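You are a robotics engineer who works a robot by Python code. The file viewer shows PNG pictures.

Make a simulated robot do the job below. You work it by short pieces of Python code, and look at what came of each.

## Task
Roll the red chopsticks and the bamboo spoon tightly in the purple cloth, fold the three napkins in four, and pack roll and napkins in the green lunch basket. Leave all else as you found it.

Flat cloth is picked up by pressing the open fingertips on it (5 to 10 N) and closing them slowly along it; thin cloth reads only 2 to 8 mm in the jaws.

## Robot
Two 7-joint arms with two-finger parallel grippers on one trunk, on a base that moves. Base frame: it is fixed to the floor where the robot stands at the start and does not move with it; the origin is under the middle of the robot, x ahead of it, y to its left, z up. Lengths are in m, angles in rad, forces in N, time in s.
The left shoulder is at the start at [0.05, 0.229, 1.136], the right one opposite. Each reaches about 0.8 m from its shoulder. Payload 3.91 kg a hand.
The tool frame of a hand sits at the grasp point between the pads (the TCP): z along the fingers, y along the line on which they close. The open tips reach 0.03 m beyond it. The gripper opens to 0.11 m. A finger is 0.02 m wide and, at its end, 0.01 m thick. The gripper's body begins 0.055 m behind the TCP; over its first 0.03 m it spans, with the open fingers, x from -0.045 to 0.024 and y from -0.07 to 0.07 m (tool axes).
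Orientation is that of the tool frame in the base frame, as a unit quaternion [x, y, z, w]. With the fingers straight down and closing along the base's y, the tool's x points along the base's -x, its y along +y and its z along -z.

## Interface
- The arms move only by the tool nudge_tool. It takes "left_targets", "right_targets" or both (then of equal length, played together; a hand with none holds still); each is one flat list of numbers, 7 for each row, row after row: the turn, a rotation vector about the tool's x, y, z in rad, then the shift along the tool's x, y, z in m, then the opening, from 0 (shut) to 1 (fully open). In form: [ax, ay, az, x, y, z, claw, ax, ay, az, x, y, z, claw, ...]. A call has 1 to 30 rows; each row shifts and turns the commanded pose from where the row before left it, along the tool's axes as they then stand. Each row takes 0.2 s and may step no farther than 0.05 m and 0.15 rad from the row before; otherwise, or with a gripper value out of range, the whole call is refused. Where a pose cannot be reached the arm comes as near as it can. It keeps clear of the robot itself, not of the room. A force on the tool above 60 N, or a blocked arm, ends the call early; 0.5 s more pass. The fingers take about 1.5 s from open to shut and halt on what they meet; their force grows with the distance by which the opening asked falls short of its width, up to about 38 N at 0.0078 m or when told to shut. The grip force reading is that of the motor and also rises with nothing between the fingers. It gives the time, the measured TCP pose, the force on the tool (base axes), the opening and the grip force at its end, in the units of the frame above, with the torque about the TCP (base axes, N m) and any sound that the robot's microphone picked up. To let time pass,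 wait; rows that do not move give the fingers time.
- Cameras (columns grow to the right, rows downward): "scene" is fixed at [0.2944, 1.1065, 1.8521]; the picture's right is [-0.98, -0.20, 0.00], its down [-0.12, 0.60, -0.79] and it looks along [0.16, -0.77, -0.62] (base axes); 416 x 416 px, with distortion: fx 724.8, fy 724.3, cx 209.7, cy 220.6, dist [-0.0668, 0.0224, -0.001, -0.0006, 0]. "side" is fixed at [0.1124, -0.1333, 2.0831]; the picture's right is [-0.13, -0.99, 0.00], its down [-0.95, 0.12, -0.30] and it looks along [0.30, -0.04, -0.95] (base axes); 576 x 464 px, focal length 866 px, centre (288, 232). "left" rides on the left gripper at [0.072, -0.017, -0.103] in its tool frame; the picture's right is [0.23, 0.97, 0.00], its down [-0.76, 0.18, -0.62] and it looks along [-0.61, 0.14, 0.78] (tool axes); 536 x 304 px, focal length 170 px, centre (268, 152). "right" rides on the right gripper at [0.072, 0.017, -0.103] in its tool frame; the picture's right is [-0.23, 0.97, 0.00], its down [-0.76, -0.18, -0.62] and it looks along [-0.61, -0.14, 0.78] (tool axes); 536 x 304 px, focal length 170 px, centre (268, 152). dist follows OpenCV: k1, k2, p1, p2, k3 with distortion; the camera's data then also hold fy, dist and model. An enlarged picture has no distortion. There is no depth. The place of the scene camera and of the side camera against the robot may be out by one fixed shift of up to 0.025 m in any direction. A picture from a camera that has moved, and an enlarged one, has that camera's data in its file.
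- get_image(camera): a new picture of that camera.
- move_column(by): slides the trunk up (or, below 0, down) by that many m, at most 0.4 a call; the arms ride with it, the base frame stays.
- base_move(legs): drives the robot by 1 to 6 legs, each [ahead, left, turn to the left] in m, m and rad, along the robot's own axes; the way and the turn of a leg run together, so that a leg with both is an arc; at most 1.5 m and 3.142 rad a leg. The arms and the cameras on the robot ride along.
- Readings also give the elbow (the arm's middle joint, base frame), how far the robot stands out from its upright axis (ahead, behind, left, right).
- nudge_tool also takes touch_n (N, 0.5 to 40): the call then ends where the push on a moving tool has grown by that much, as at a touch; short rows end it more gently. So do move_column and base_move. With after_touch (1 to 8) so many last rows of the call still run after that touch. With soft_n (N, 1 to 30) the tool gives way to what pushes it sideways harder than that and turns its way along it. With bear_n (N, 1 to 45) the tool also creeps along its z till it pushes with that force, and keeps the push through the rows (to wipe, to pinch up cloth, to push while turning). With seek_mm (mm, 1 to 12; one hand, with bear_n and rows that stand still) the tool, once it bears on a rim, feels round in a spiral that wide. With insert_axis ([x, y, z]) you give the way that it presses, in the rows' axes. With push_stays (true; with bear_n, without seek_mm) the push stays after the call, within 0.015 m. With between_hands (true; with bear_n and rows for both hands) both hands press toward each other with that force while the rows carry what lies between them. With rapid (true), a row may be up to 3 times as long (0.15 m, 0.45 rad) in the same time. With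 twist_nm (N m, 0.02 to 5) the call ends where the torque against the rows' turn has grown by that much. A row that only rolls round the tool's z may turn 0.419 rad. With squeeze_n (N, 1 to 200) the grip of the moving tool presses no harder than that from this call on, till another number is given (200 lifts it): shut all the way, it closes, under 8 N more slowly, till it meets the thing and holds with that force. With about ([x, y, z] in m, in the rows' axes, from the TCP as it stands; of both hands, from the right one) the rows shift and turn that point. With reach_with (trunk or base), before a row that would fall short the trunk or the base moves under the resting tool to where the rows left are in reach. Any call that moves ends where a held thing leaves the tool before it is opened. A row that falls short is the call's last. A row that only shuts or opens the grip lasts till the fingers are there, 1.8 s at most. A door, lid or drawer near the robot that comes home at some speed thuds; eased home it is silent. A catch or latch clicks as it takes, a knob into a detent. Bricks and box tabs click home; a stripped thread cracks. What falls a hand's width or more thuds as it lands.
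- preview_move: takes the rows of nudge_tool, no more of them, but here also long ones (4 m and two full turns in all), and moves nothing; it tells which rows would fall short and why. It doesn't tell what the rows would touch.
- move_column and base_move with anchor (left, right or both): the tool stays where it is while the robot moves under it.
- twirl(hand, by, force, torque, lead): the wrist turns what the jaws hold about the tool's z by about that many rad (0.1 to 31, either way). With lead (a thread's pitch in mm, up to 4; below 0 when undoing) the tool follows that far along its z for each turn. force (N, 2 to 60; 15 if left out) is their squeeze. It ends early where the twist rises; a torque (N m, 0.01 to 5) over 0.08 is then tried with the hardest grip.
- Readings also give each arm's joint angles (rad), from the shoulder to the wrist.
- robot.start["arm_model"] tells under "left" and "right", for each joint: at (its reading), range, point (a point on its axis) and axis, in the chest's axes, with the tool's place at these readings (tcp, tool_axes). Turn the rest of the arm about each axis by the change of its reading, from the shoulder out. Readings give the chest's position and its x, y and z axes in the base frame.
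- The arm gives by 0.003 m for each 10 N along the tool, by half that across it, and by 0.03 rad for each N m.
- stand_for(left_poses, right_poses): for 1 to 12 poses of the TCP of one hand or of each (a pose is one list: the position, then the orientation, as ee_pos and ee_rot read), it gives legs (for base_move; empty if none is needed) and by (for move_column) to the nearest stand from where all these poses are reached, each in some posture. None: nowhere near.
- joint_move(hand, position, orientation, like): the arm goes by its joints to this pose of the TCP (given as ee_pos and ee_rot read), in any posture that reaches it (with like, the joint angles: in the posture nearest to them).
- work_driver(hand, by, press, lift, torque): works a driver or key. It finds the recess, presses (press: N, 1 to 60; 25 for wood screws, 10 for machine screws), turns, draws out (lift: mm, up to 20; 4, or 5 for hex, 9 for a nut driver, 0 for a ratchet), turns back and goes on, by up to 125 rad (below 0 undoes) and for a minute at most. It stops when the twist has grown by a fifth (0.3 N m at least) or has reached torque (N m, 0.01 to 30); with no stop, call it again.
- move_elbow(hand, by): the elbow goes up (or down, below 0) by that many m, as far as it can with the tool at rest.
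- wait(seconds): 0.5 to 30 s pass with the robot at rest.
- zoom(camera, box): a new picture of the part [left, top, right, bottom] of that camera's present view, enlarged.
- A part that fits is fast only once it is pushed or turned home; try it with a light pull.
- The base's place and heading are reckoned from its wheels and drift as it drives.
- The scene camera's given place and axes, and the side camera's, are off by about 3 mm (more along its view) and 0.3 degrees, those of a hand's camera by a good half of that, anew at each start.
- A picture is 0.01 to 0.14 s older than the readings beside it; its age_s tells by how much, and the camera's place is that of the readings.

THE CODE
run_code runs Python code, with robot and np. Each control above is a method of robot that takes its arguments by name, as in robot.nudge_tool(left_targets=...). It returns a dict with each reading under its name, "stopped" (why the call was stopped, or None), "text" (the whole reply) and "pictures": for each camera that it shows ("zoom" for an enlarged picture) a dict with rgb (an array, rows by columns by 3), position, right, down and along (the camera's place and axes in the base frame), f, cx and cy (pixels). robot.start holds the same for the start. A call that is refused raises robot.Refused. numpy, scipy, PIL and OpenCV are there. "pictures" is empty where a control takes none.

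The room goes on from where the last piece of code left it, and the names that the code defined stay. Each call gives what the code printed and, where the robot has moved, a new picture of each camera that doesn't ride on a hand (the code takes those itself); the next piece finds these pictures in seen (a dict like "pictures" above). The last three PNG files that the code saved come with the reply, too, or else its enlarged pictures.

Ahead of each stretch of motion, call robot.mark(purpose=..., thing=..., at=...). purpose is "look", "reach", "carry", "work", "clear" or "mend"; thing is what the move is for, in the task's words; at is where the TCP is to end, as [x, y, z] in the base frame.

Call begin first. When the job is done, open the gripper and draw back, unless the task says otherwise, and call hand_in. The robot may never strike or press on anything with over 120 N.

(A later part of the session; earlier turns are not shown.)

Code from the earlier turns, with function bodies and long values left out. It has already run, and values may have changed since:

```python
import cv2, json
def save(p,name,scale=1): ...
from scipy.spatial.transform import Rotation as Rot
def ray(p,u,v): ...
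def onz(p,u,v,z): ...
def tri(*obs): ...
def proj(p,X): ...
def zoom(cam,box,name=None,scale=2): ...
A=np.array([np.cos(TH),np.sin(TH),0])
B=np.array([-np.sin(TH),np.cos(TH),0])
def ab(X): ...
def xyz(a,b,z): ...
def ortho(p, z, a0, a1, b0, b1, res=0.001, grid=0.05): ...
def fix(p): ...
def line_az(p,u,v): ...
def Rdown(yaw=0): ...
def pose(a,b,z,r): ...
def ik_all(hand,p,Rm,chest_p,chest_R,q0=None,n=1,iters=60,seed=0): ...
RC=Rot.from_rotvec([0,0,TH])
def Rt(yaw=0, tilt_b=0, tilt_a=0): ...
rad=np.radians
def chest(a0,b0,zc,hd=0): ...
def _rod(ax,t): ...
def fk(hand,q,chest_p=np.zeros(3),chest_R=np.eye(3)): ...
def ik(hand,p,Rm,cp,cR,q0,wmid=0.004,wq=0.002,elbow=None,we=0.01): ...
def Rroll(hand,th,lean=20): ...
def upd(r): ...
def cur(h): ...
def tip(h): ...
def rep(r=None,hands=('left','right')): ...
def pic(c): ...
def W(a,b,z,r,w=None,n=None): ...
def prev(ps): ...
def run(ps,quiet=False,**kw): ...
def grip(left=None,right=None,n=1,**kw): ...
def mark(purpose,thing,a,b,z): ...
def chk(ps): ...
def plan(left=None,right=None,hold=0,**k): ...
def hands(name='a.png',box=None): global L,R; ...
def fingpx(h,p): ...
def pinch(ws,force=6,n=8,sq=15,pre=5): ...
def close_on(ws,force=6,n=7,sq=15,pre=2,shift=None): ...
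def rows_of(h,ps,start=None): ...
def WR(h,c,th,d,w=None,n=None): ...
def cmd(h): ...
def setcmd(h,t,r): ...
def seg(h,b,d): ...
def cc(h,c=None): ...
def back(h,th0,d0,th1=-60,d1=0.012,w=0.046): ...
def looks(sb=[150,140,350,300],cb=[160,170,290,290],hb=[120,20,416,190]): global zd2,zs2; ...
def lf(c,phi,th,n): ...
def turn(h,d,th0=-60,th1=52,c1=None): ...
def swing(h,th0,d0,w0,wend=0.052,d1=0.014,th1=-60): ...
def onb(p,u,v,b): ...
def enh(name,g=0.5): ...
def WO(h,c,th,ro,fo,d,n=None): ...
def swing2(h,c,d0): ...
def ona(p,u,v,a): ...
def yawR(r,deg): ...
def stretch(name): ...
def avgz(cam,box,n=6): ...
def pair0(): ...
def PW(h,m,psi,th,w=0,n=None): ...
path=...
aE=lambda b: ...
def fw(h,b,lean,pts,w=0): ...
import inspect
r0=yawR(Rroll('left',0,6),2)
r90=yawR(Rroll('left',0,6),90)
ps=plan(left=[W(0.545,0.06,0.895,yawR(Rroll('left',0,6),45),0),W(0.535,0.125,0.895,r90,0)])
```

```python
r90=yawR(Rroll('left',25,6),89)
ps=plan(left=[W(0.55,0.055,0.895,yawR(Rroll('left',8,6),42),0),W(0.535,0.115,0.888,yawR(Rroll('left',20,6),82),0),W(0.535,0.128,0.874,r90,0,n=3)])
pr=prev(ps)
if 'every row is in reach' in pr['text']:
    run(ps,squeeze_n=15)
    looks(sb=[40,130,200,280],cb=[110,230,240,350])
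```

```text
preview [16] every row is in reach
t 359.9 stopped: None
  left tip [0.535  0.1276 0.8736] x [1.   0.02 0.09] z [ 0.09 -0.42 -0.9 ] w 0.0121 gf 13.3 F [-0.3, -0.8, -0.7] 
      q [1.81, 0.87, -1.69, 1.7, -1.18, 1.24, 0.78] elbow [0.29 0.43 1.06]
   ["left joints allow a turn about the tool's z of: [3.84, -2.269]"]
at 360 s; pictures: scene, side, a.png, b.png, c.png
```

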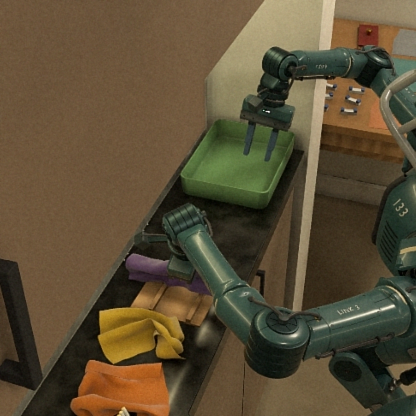

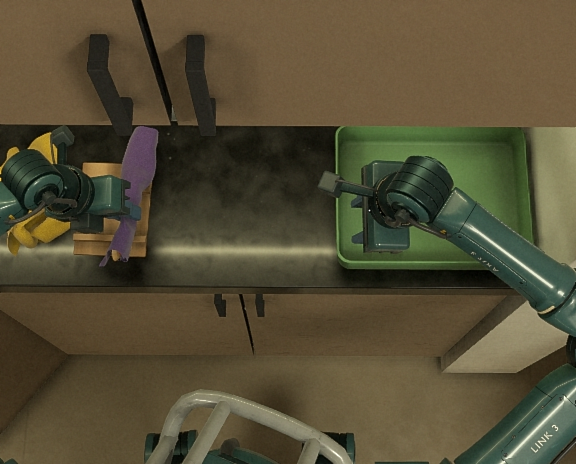

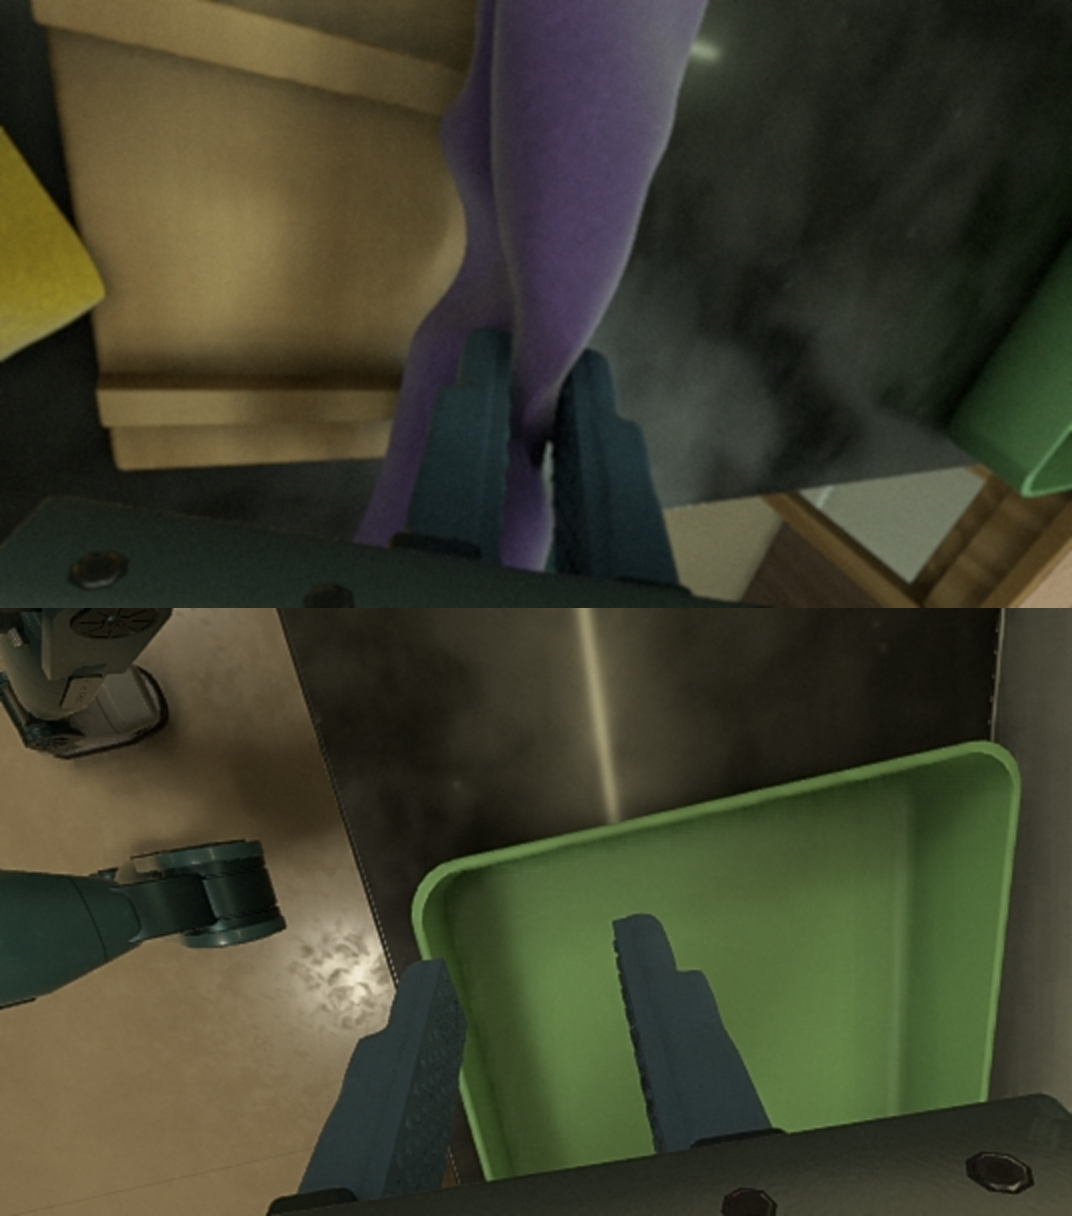

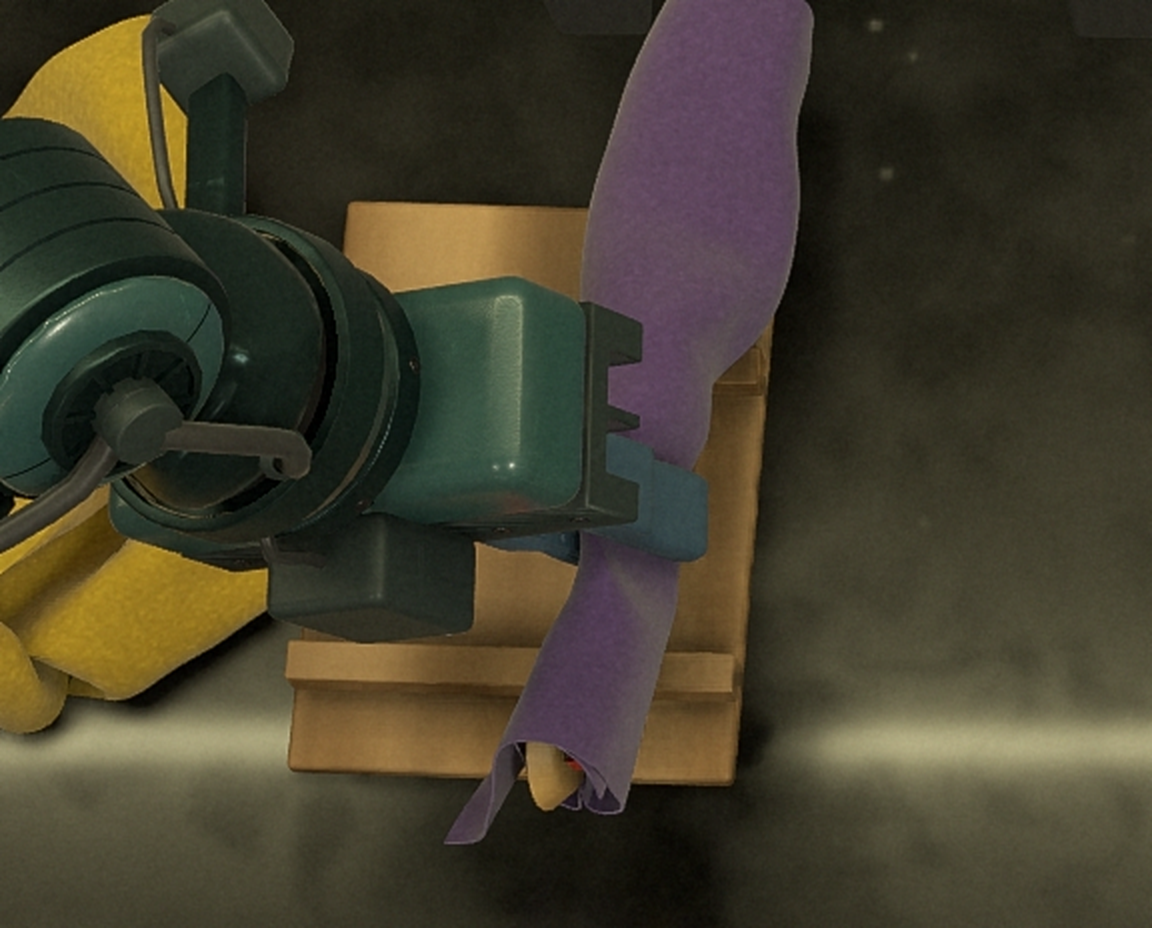

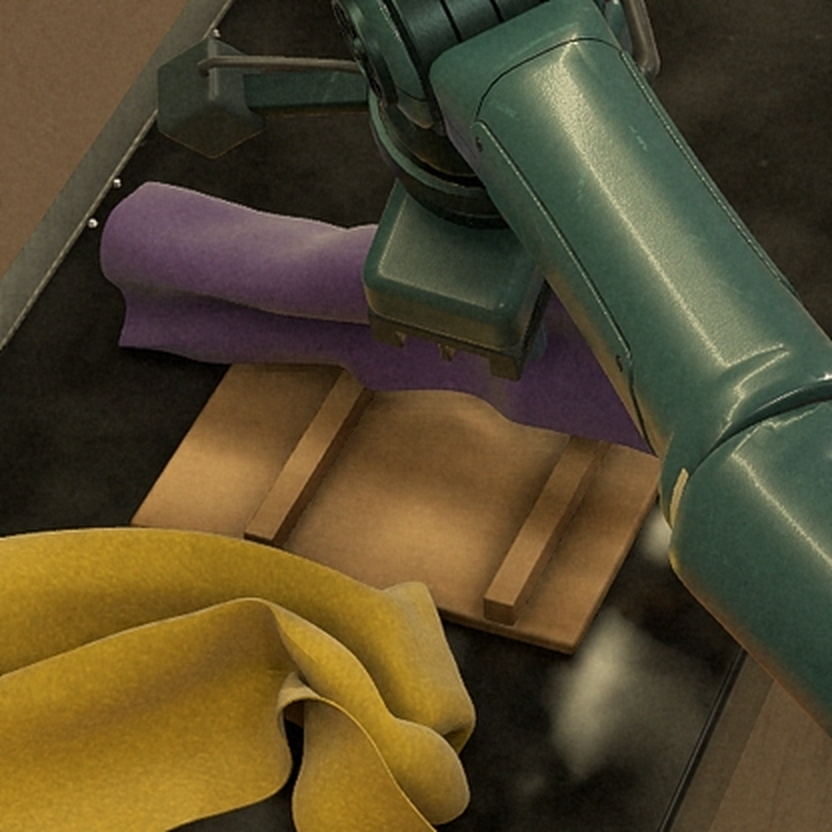

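```python
r95=yawR(Rroll('left',28,6),94)
ps=plan(left=[W(0.537,0.150,0.863,yawR(Rroll('left',27,6),92),0,n=3),W(0.538,0.180,0.849,r95,0,n=4)])
run(ps,squeeze_n=15,touch_n=4)
looks(sb=[20,120,180,280],cb=[100,230,230,350])
```

```text
t 363.4 stopped: None
  left tip [0.538 0.18  0.85 ] x [0.99 0.12 0.09] z [ 0.13 -0.46 -0.88] w 0.0119 gf 14.7 F [-0.2, -0.7, 1.0] 
      q [1.75, 1.02, -1.69, 1.71, -1.18, 1.19, 0.72] elbow [0.26 0.45 1.03]
   ["left joints allow a turn about the tool's z of: [3.665, -2.618]"]
at 363 s; pictures: scene, side, a.png, b.png, c.png
```

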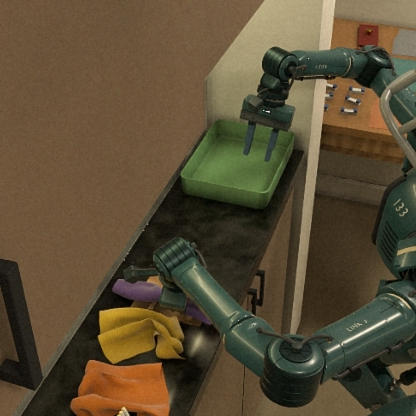

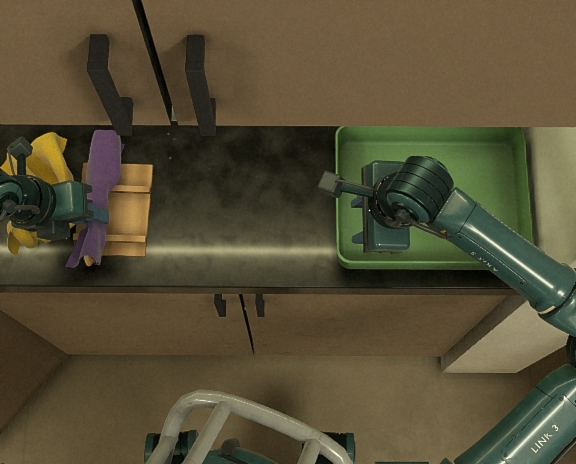

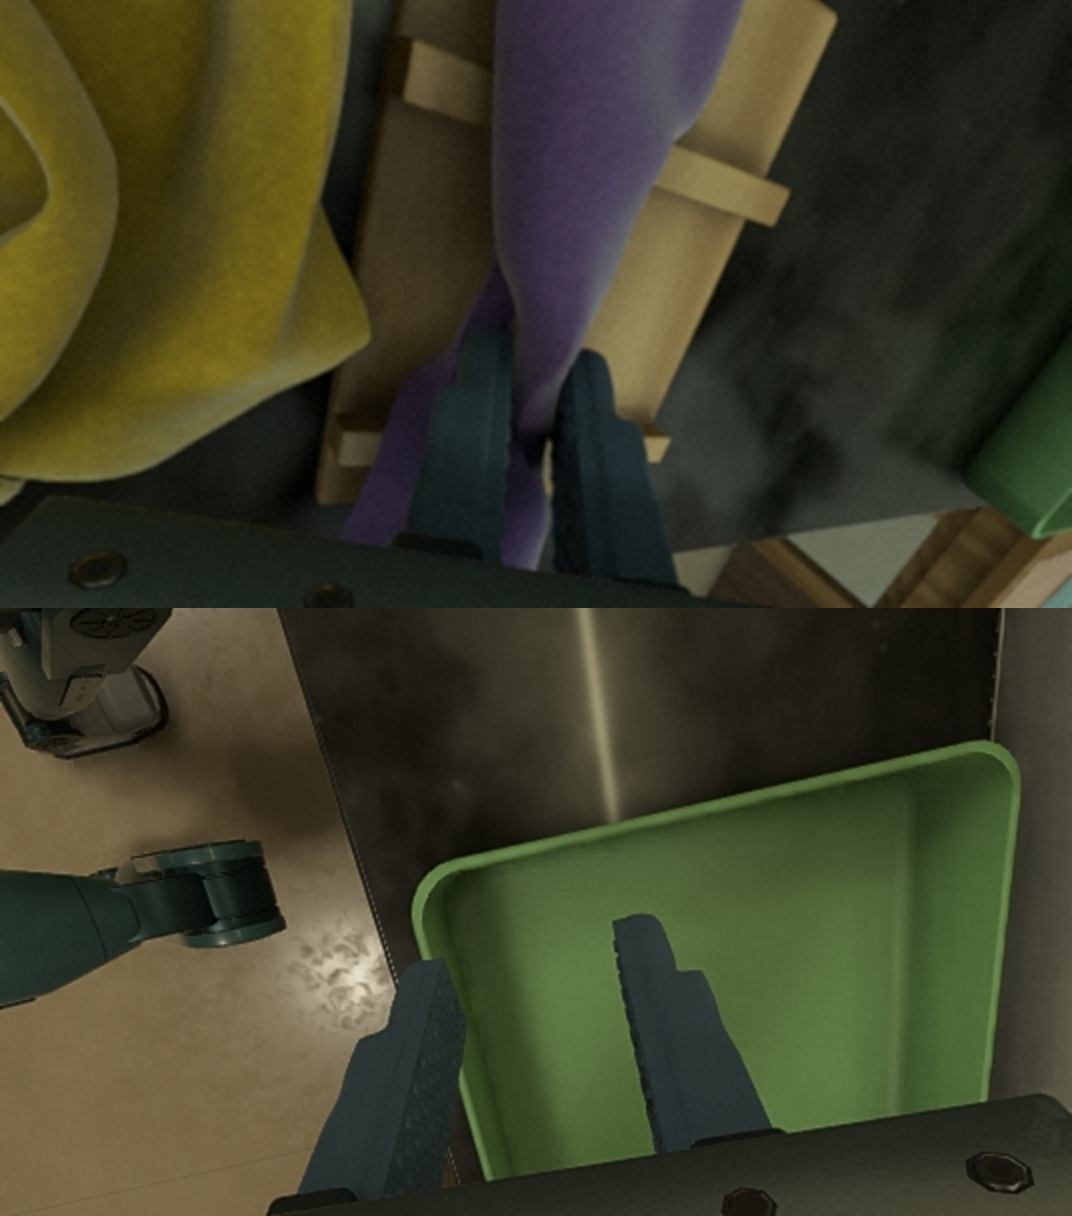

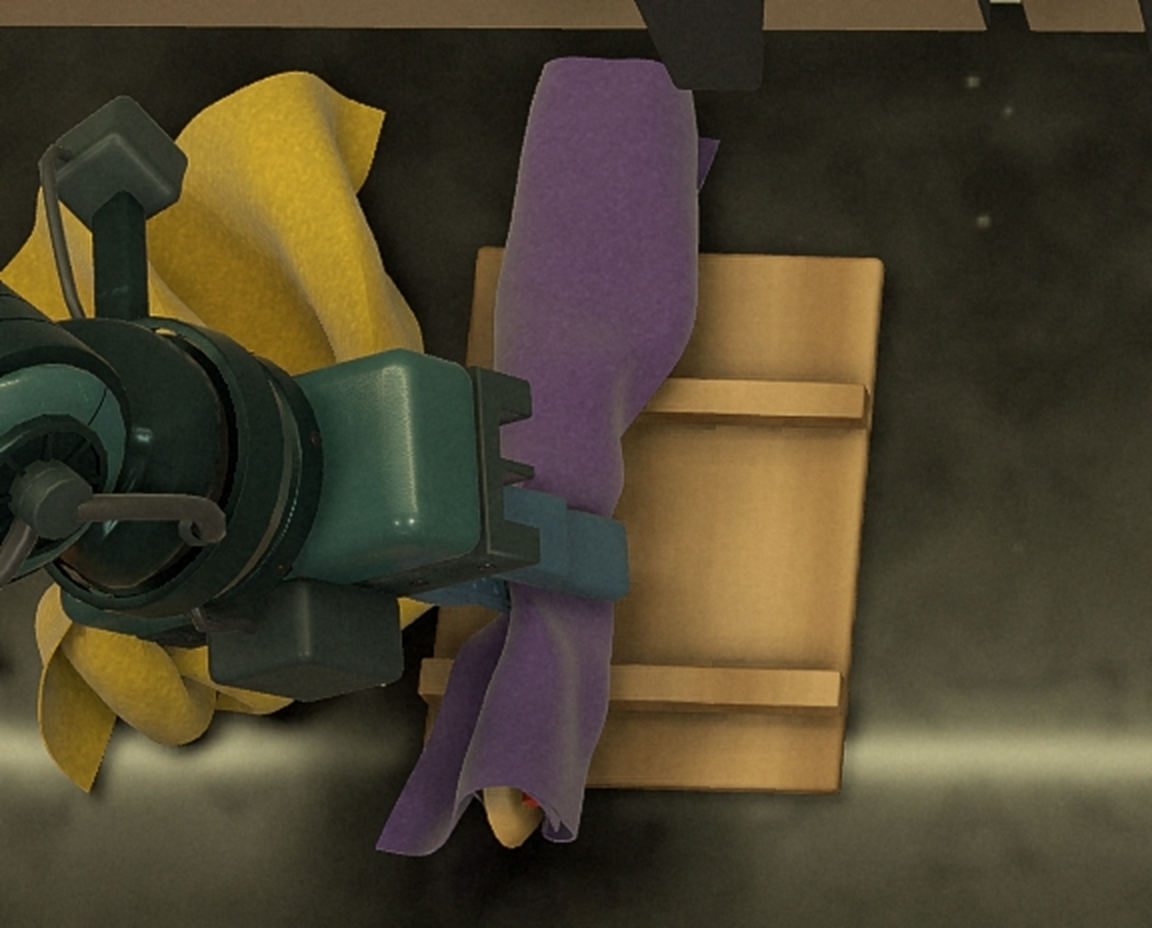

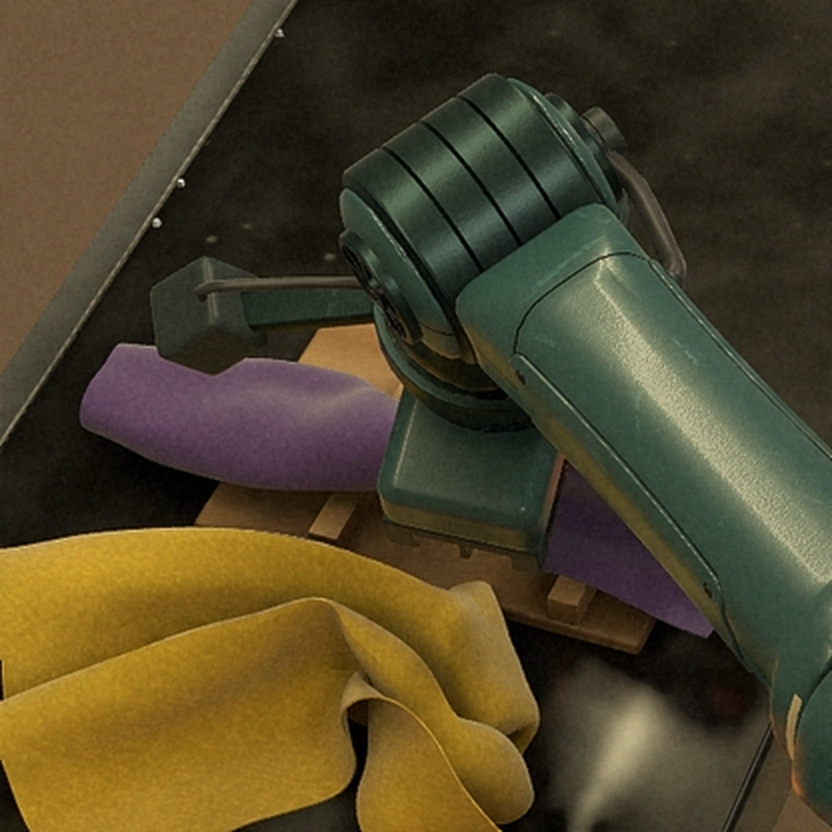

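```python
mark('clear','roll of purple cloth',0.53,0.24,0.97)
t0=np.array(tip('left'));rr=cur('left')[1]
zt=np.array([rr.as_matrix()[:,2]@A,rr.as_matrix()[:,2]@B,rr.as_matrix()[2,2]])
ps=plan(left=[W(t0[0],t0[1]-0.002,t0[2]-0.001,rr,0.018,n=2),W(t0[0],t0[1]-0.004,t0[2],rr,0.030,n=3)],hold=1,ease=False)
run(ps,squeeze_n=15)
t1=np.array(tip('left'))
ps=plan(left=[W(*(t1-0.04*zt),rr,0.034,n=4),W(0.50,0.26,0.96,yawR(Rroll('left',10,10),90),0.034,n=5)])
run(ps)
looks(sb=[0,110,170,290],cb=[85,250,225,390],hb=[100,0,436,230])
```

```text
t 365.0 stopped: None
  left tip [0.5382 0.176  0.8496] x [0.99 0.12 0.09] z [ 0.13 -0.46 -0.88] w 0.0297 gf 0.1 F [0.0, -0.3, 0.0] 
      q [1.76, 1.01, -1.71, 1.71, -1.17, 1.18, 0.72] elbow [0.26 0.45 1.04]
   ["left joints allow a turn about the tool's z of: [3.665, -2.618]"]
t 367.6 stopped: None
  left tip [0.4993 0.2599 0.9601] x [0.99 0.03 0.17] z [ 0.17 -0.17 -0.97] w 0.0328 gf 0.0 F [-1.0, -0.2, -0.3] 
      q [2.07, 1.09, -1.68, 1.75, -1.25, 1.61, 0.71] elbow [0.23 0.46 1.08]
   ["left joints allow a turn about the tool's z of: [3.665, -2.269]"]
at 368 s; pictures: scene, side, a.png, b.png, c.png
```

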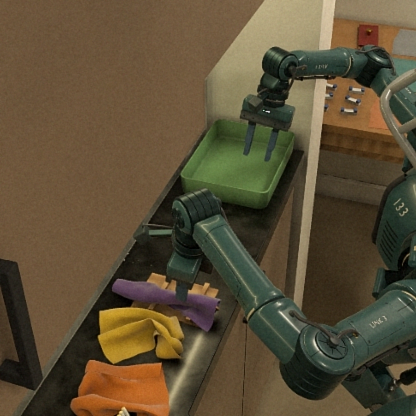

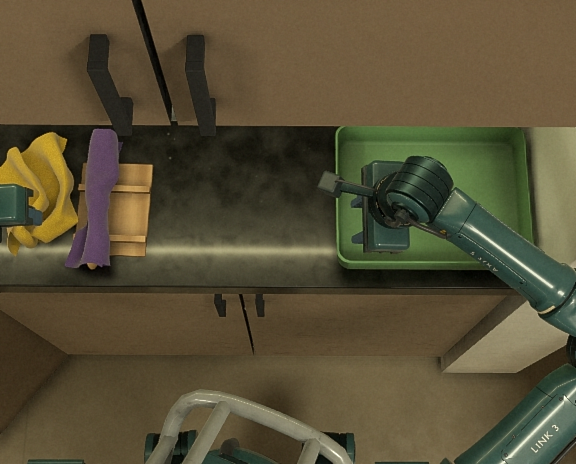

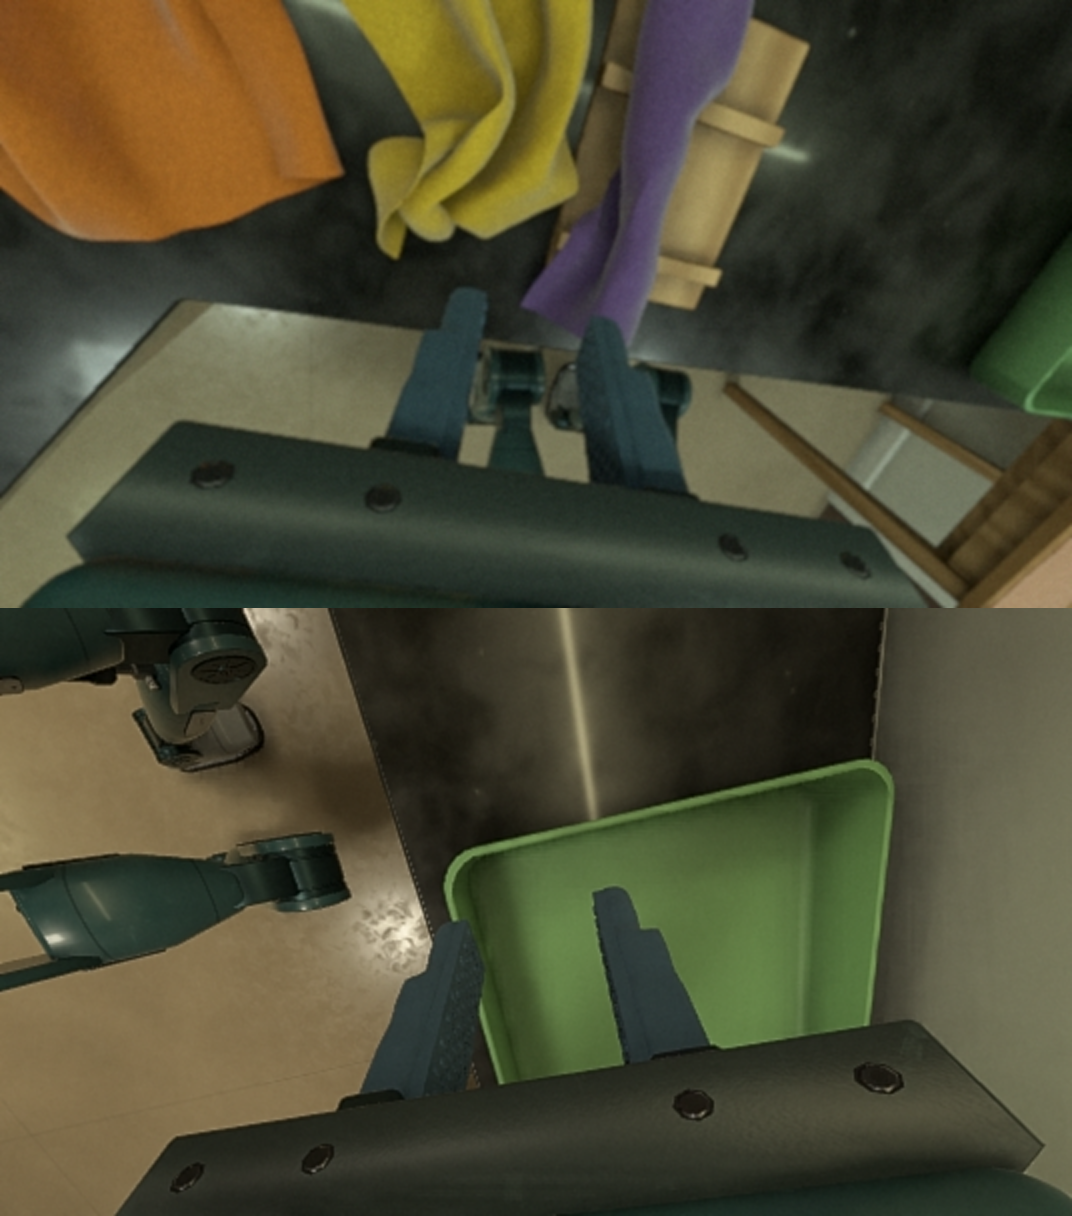

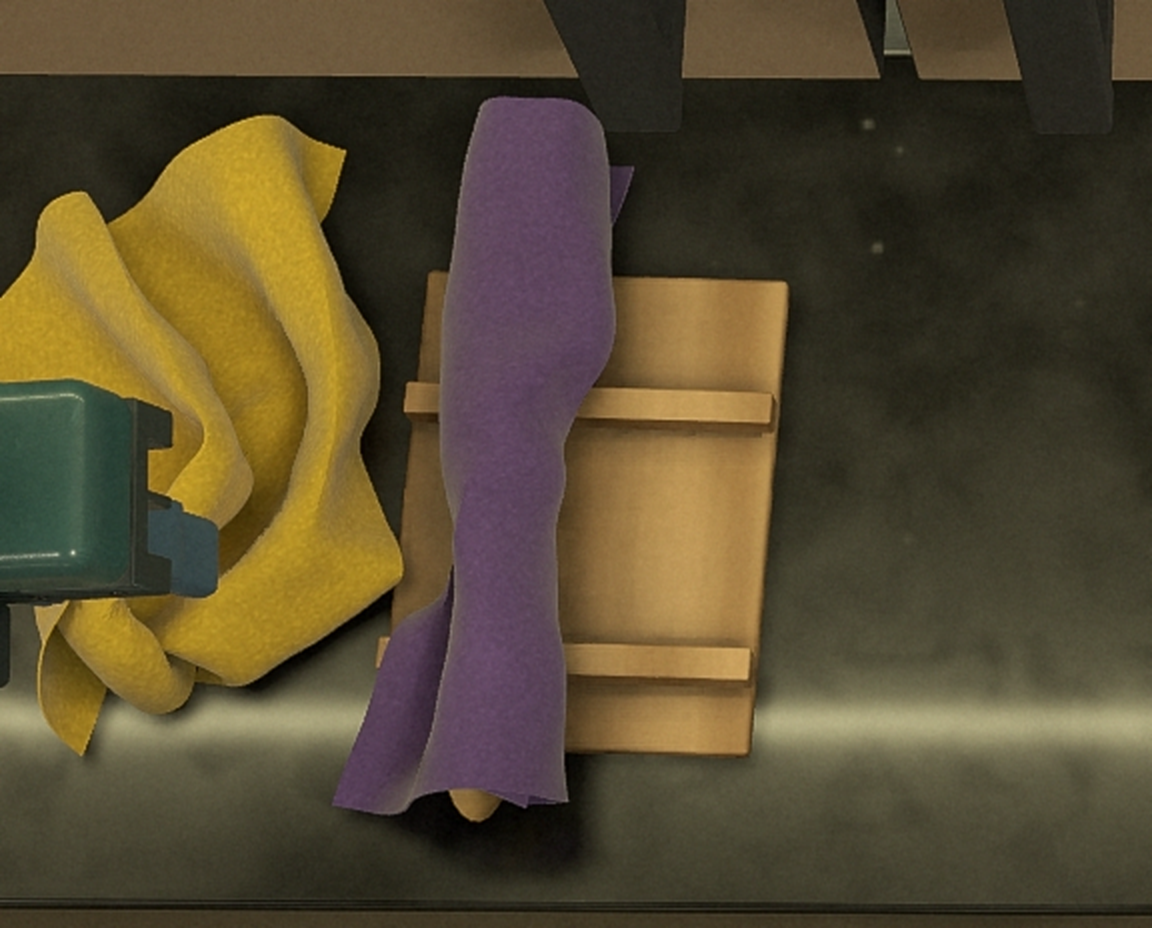

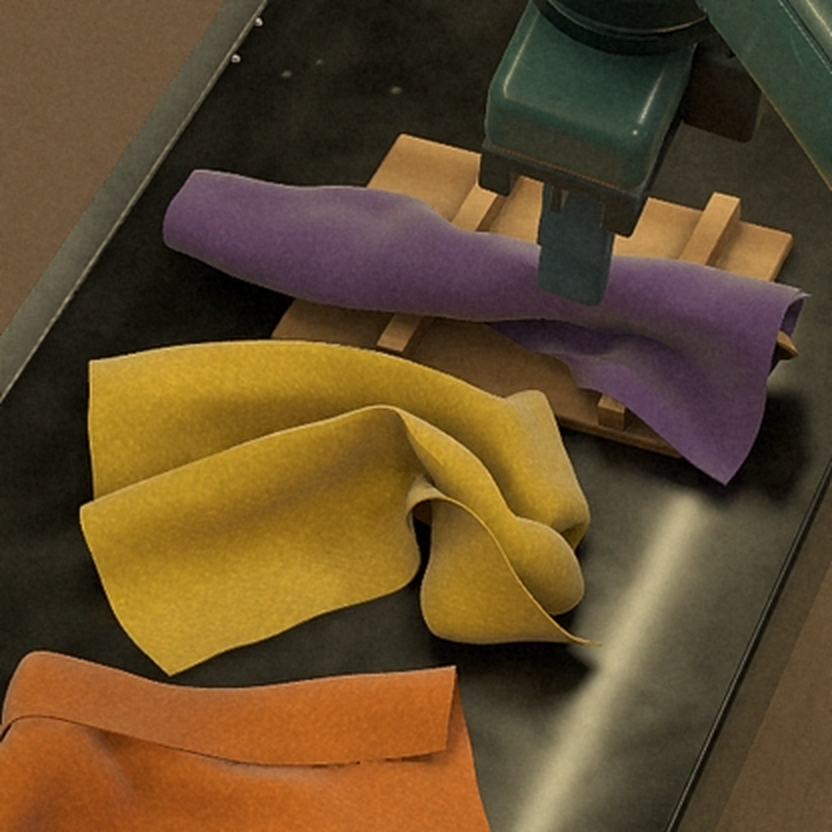

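```python
zl=zoom('left',[170,30,290,130],'a.png');enh('a.png',0.7)
zd=fix(zoom('side',[0,205,70,265],'b.png'));enh('b.png',0.7)
zs=fix(zoom('scene',[140,315,200,375],'c.png'));enh('c.png',0.7)
print(zl['rgb'].shape,zd['rgb'].shape,zs['rgb'].shape)
```

```text
(304, 536, 3) (464, 576, 3) (416, 416, 3)
at 368 s; pictures: a.png, b.png, c.png
```

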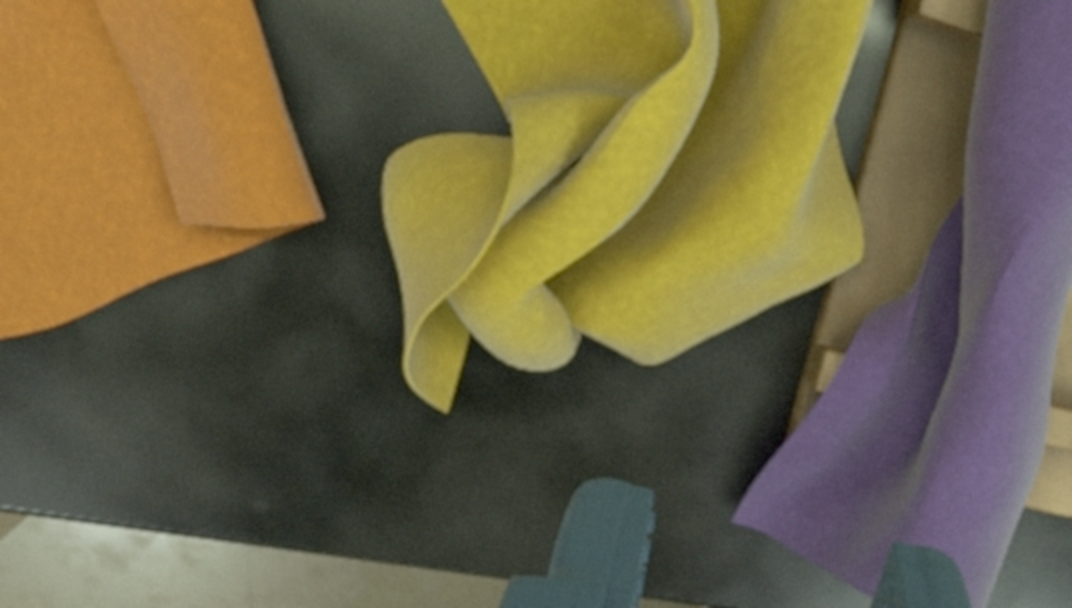

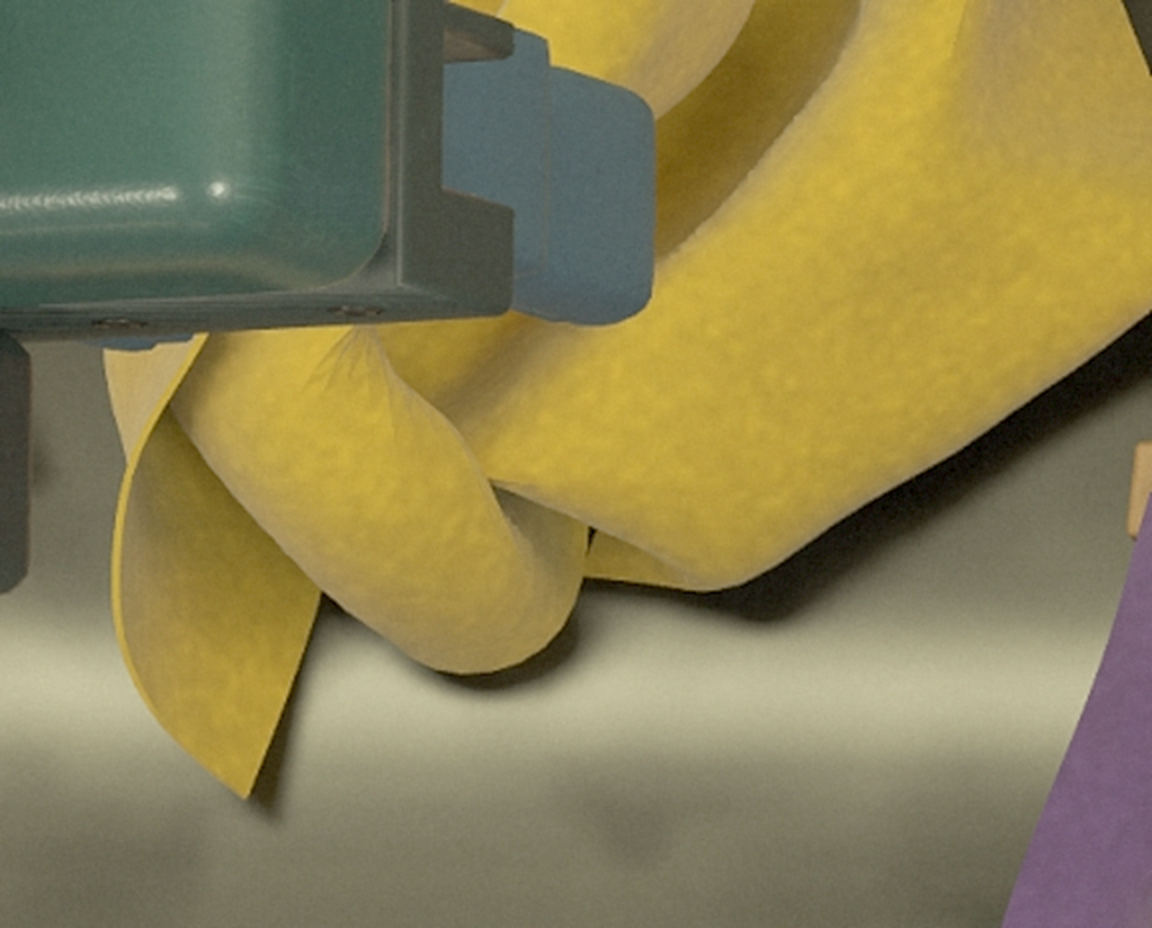

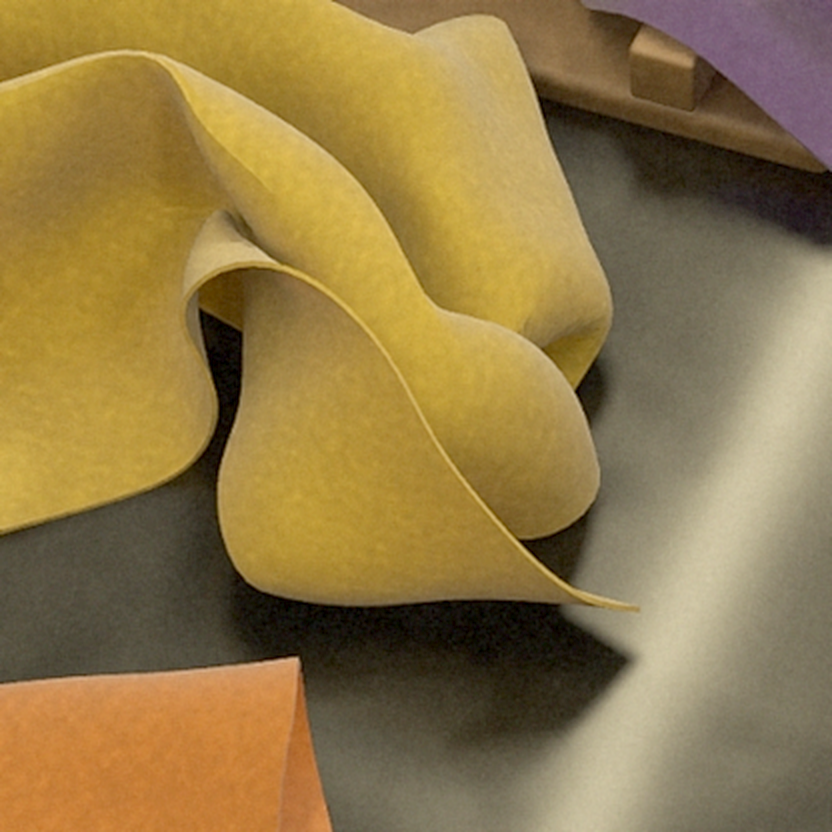

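```python
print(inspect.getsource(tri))
def T(*obs):
    r=tri(*[(p,u/2,v/2) for p,u,v in obs])
    X=r[0] if isinstance(r,tuple) else r
    return np.round(ab(X),4)
print(T((zl,448,413),(zd,246,798),(zs,638,609)),T((zl,448,413),(zs,638,609)),T((zd,246,798),(zs,638,609)))
def ray(p,u,v,zs_):
    return [np.round(ab(onz(p,u/2,v/2,z)),4) for z in zs_]
# raised edge: walk along side-camera edge, find height by scene edge
edge_side=[(200,768),(160,725),(130,670),(114,590),(125,480),(160,410),(200,340)]
edge_scene=np.array([(638,609),(600,602),(570,590),(530,555),(490,510),(450,465),(420,415),(390,360),(350,312),(300,277),(260,263),(225,268)],float)
from scipy.interpolate import interp1d
def dense(e,n=200):
    e=np.array(e,float);s=np.r_[0,np.cumsum(np.linalg.norm(np.diff(e,axis=0),axis=1))]
    return interp1d(s,e,axis=0)(np.linspace(0,s[-1],n))
def edge3(p1,pts,p2,e2,z0=0.82,z1=0.90):
    E=dense(e2)/2;out=[]
    for u,v in pts:
        best=[]
        for z in np.arange(z0,z1,0.0005):
            X=onz(p1,u/2,v/2,z);uv=proj(p2,X[None])[0]
            best.append((np.min(np.linalg.norm(E-uv,axis=1)),z))
        d,z=min(best);out.append(ab(onz(p1,u/2,v/2,z)));print((u,v),np.round(out[-1],4),round(d,1))
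    return np.array(out)
e=edge3(zd,edge_side,zs,edge_scene)
print(ray(zd,320,598,[0.826,0.83]),ray(zl,468,335,[0.826,0.83]))
print('lump',ray(zd,440,660,[0.835,0.845]),ray(zd,250,520,[0.84,0.85]))
```

```text
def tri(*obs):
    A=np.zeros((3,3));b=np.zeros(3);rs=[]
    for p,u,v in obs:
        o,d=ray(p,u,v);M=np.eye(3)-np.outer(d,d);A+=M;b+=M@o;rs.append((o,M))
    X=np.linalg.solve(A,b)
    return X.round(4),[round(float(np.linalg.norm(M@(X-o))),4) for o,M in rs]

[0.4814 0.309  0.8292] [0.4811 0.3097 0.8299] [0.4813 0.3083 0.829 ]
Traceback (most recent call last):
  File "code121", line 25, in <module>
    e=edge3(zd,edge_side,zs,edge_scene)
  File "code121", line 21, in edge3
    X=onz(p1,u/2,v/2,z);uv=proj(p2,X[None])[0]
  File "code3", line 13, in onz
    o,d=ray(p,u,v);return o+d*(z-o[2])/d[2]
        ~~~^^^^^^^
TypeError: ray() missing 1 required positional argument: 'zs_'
at 368 s; pictures: none, as the robot has not moved
```

```python
def ray(p,u,v):
    if p.get('dist') is not None and np.any(np.array(p['dist'])!=0):
        K=np.array([[p['f'],0,p['cx']],[0,p.get('fy',p['f']),p['cy']],[0,0,1.]])
        x,y=cv2.undistortPoints(np.array([[[u,v]]],float),K,np.array(p['dist'],float))[0,0]
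    else: x,y=(u-p['cx'])/p['f'],(v-p['cy'])/p.get('fy',p['f'])
    d=np.array(p['right'])*x+np.array(p['down'])*y+np.array(p['along'])
    return np.array(p['position'],float),d/np.linalg.norm(d)
def atz(p,u,v,zs_): return [np.round(ab(onz(p,u/2,v/2,z)),4) for z in np.atleast_1d(zs_)]
print(T((zl,448,413),(zd,246,798),(zs,638,609)))
e=edge3(zd,edge_side,zs,edge_scene)
print(atz(zd,320,598,[0.826,0.83]),atz(zl,468,335,[0.826,0.83]))
print('lump',atz(zd,440,660,[0.835,0.845]),atz(zd,250,520,[0.84,0.85]))
```

```text
[0.4814 0.309  0.8292]
(200, 768) [0.4839 0.3118 0.833 ] 0.9
(160, 725) [0.4871 0.3148 0.837 ] 0.3
(130, 670) [0.4911 0.3164 0.8425] 0.4
(114, 590) [0.4971 0.3163 0.8495] 0.3
(125, 480) [0.5059 0.3138 0.857 ] 0.3
(160, 410) [0.5117 0.3098 0.861 ] 0.7
(200, 340) [0.5177 0.3054 0.8645] 0.7
[array([0.5033, 0.3039, 0.826 ]), array([0.5021, 0.3026, 0.83  ])] [array([0.5002, 0.3072, 0.826 ]), array([0.5009, 0.3071, 0.83  ])]
lump [array([0.4943, 0.2887, 0.835 ]), array([0.4914, 0.2856, 0.845 ])] [array([0.5071, 0.307 , 0.84  ]), array([0.504 , 0.3037, 0.85  ])]
at 368 s; pictures: none, as the robot has not moved
```

```python
def Rzx(zv,xv):
    """orientation from finger direction zv and camera direction xv (counter axes)"""
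    z=np.array(zv,float);z/=np.linalg.norm(z);x=np.array(xv,float);x-=z*(x@z);x/=np.linalg.norm(x)
    return RC*Rot.from_matrix(np.stack([x,np.cross(z,x),z],1))
def dirv(az,el): return np.array([np.cos(rad(el))*np.cos(rad(az)),np.cos(rad(el))*np.sin(rad(az)),-np.sin(rad(el))])
def Raz(az,el,roll=0):
    """fingers point toward azimuth az (0=+a, 90=+b), el degrees below level, camera up; roll about the fingers"""
    return Rzx(dirv(az,el),dirv(az,el-90))*Rot.from_rotvec([0,0,rad(roll)])
print(RC.as_rotvec(), (RC.inv()*Raz(0,25)).as_matrix().round(2))
print([ (j['range']) for j in robot.start['arm_model']['left']['joints']] if 'joints' in robot.start['arm_model']['left'] else robot.start['arm_model']['left'].keys())
for el in (20,30,40):
    rg=Raz(0,el,-10);d=dirv(0,el);g=np.array([0.497,0.3125,0.8365])
    ps=plan(left=[W(0.46,0.30,0.91,Raz(0,55),0.026),W(*(g-0.035*d),rg,0.024),W(*g,rg,0.024,n=4)])
    prev(ps)
```

```text
[ 0.          0.         -0.12704666] [[ 0.42 -0.    0.91]
 [ 0.   -1.   -0.  ]
 [ 0.91  0.   -0.42]]
dict_keys(['at', 'range', 'point', 'axis', 'slides', 'tcp', 'tool_axes'])
preview [15] left hand would fall short: row 8, 9, 10 (row 8: joint 4 at its end (1 is at the shoulder); short by 0.008 m and 0.07 rad; another posture of the arm reaches the last pose; with reach_with the robot looks for a place from which the rows are in reach)
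preview [13] every row is in reach
preview [12] every row is in reach
at 368 s; pictures: scene, side
```

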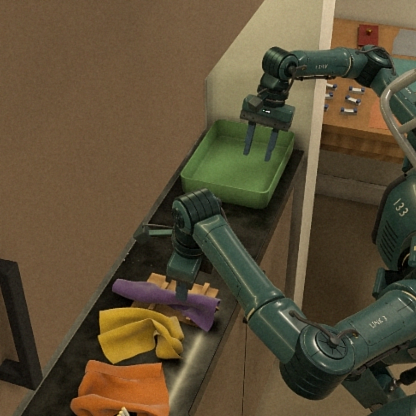

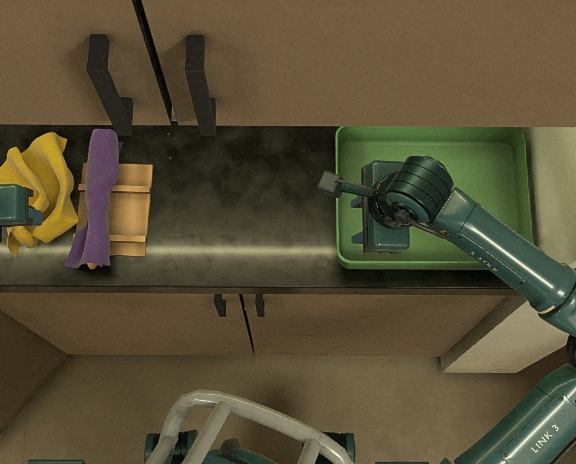

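```python
el=30;rg=Raz(0,el,0);d=dirv(0,el);g=np.array([0.497,0.3125,0.8352])
mark('reach','yellow napkin, near corner',*(g-0.03*d))
ps=plan(left=[W(0.465,0.30,0.91,Raz(0,55),0.026),W(*(g-0.030*d),rg,0.024)])
pr=prev(ps)
if 'every row is in reach' in pr['text']:
    run(ps)
    zl=zoom('left',[188,70,348,190],'a.png');enh('a.png',0.7)
    zd=fix(zoom('side',[0,215,80,295],'b.png'));enh('b.png',0.7)
    zs=fix(zoom('scene',[145,315,225,395],'c.png'));enh('c.png',0.7)
```

```text
preview [9] every row is in reach
t 369.9 stopped: None
  left tip [0.4704 0.3119 0.8495] x [0.5  0.   0.87] z [ 0.87 -0.   -0.5 ] w 0.0257 gf 0.0 F [-0.2, -2.9, -1.4] 
      q [1.78, 1.75, -1.99, 2.51, -2.71, 0.83, 1.2] elbow [0.05 0.51 0.99]
   ["left joints allow a turn about the tool's z of: [4.363, -1.92]"]
at 370 s; pictures: scene, side, a.png, b.png, c.png
```

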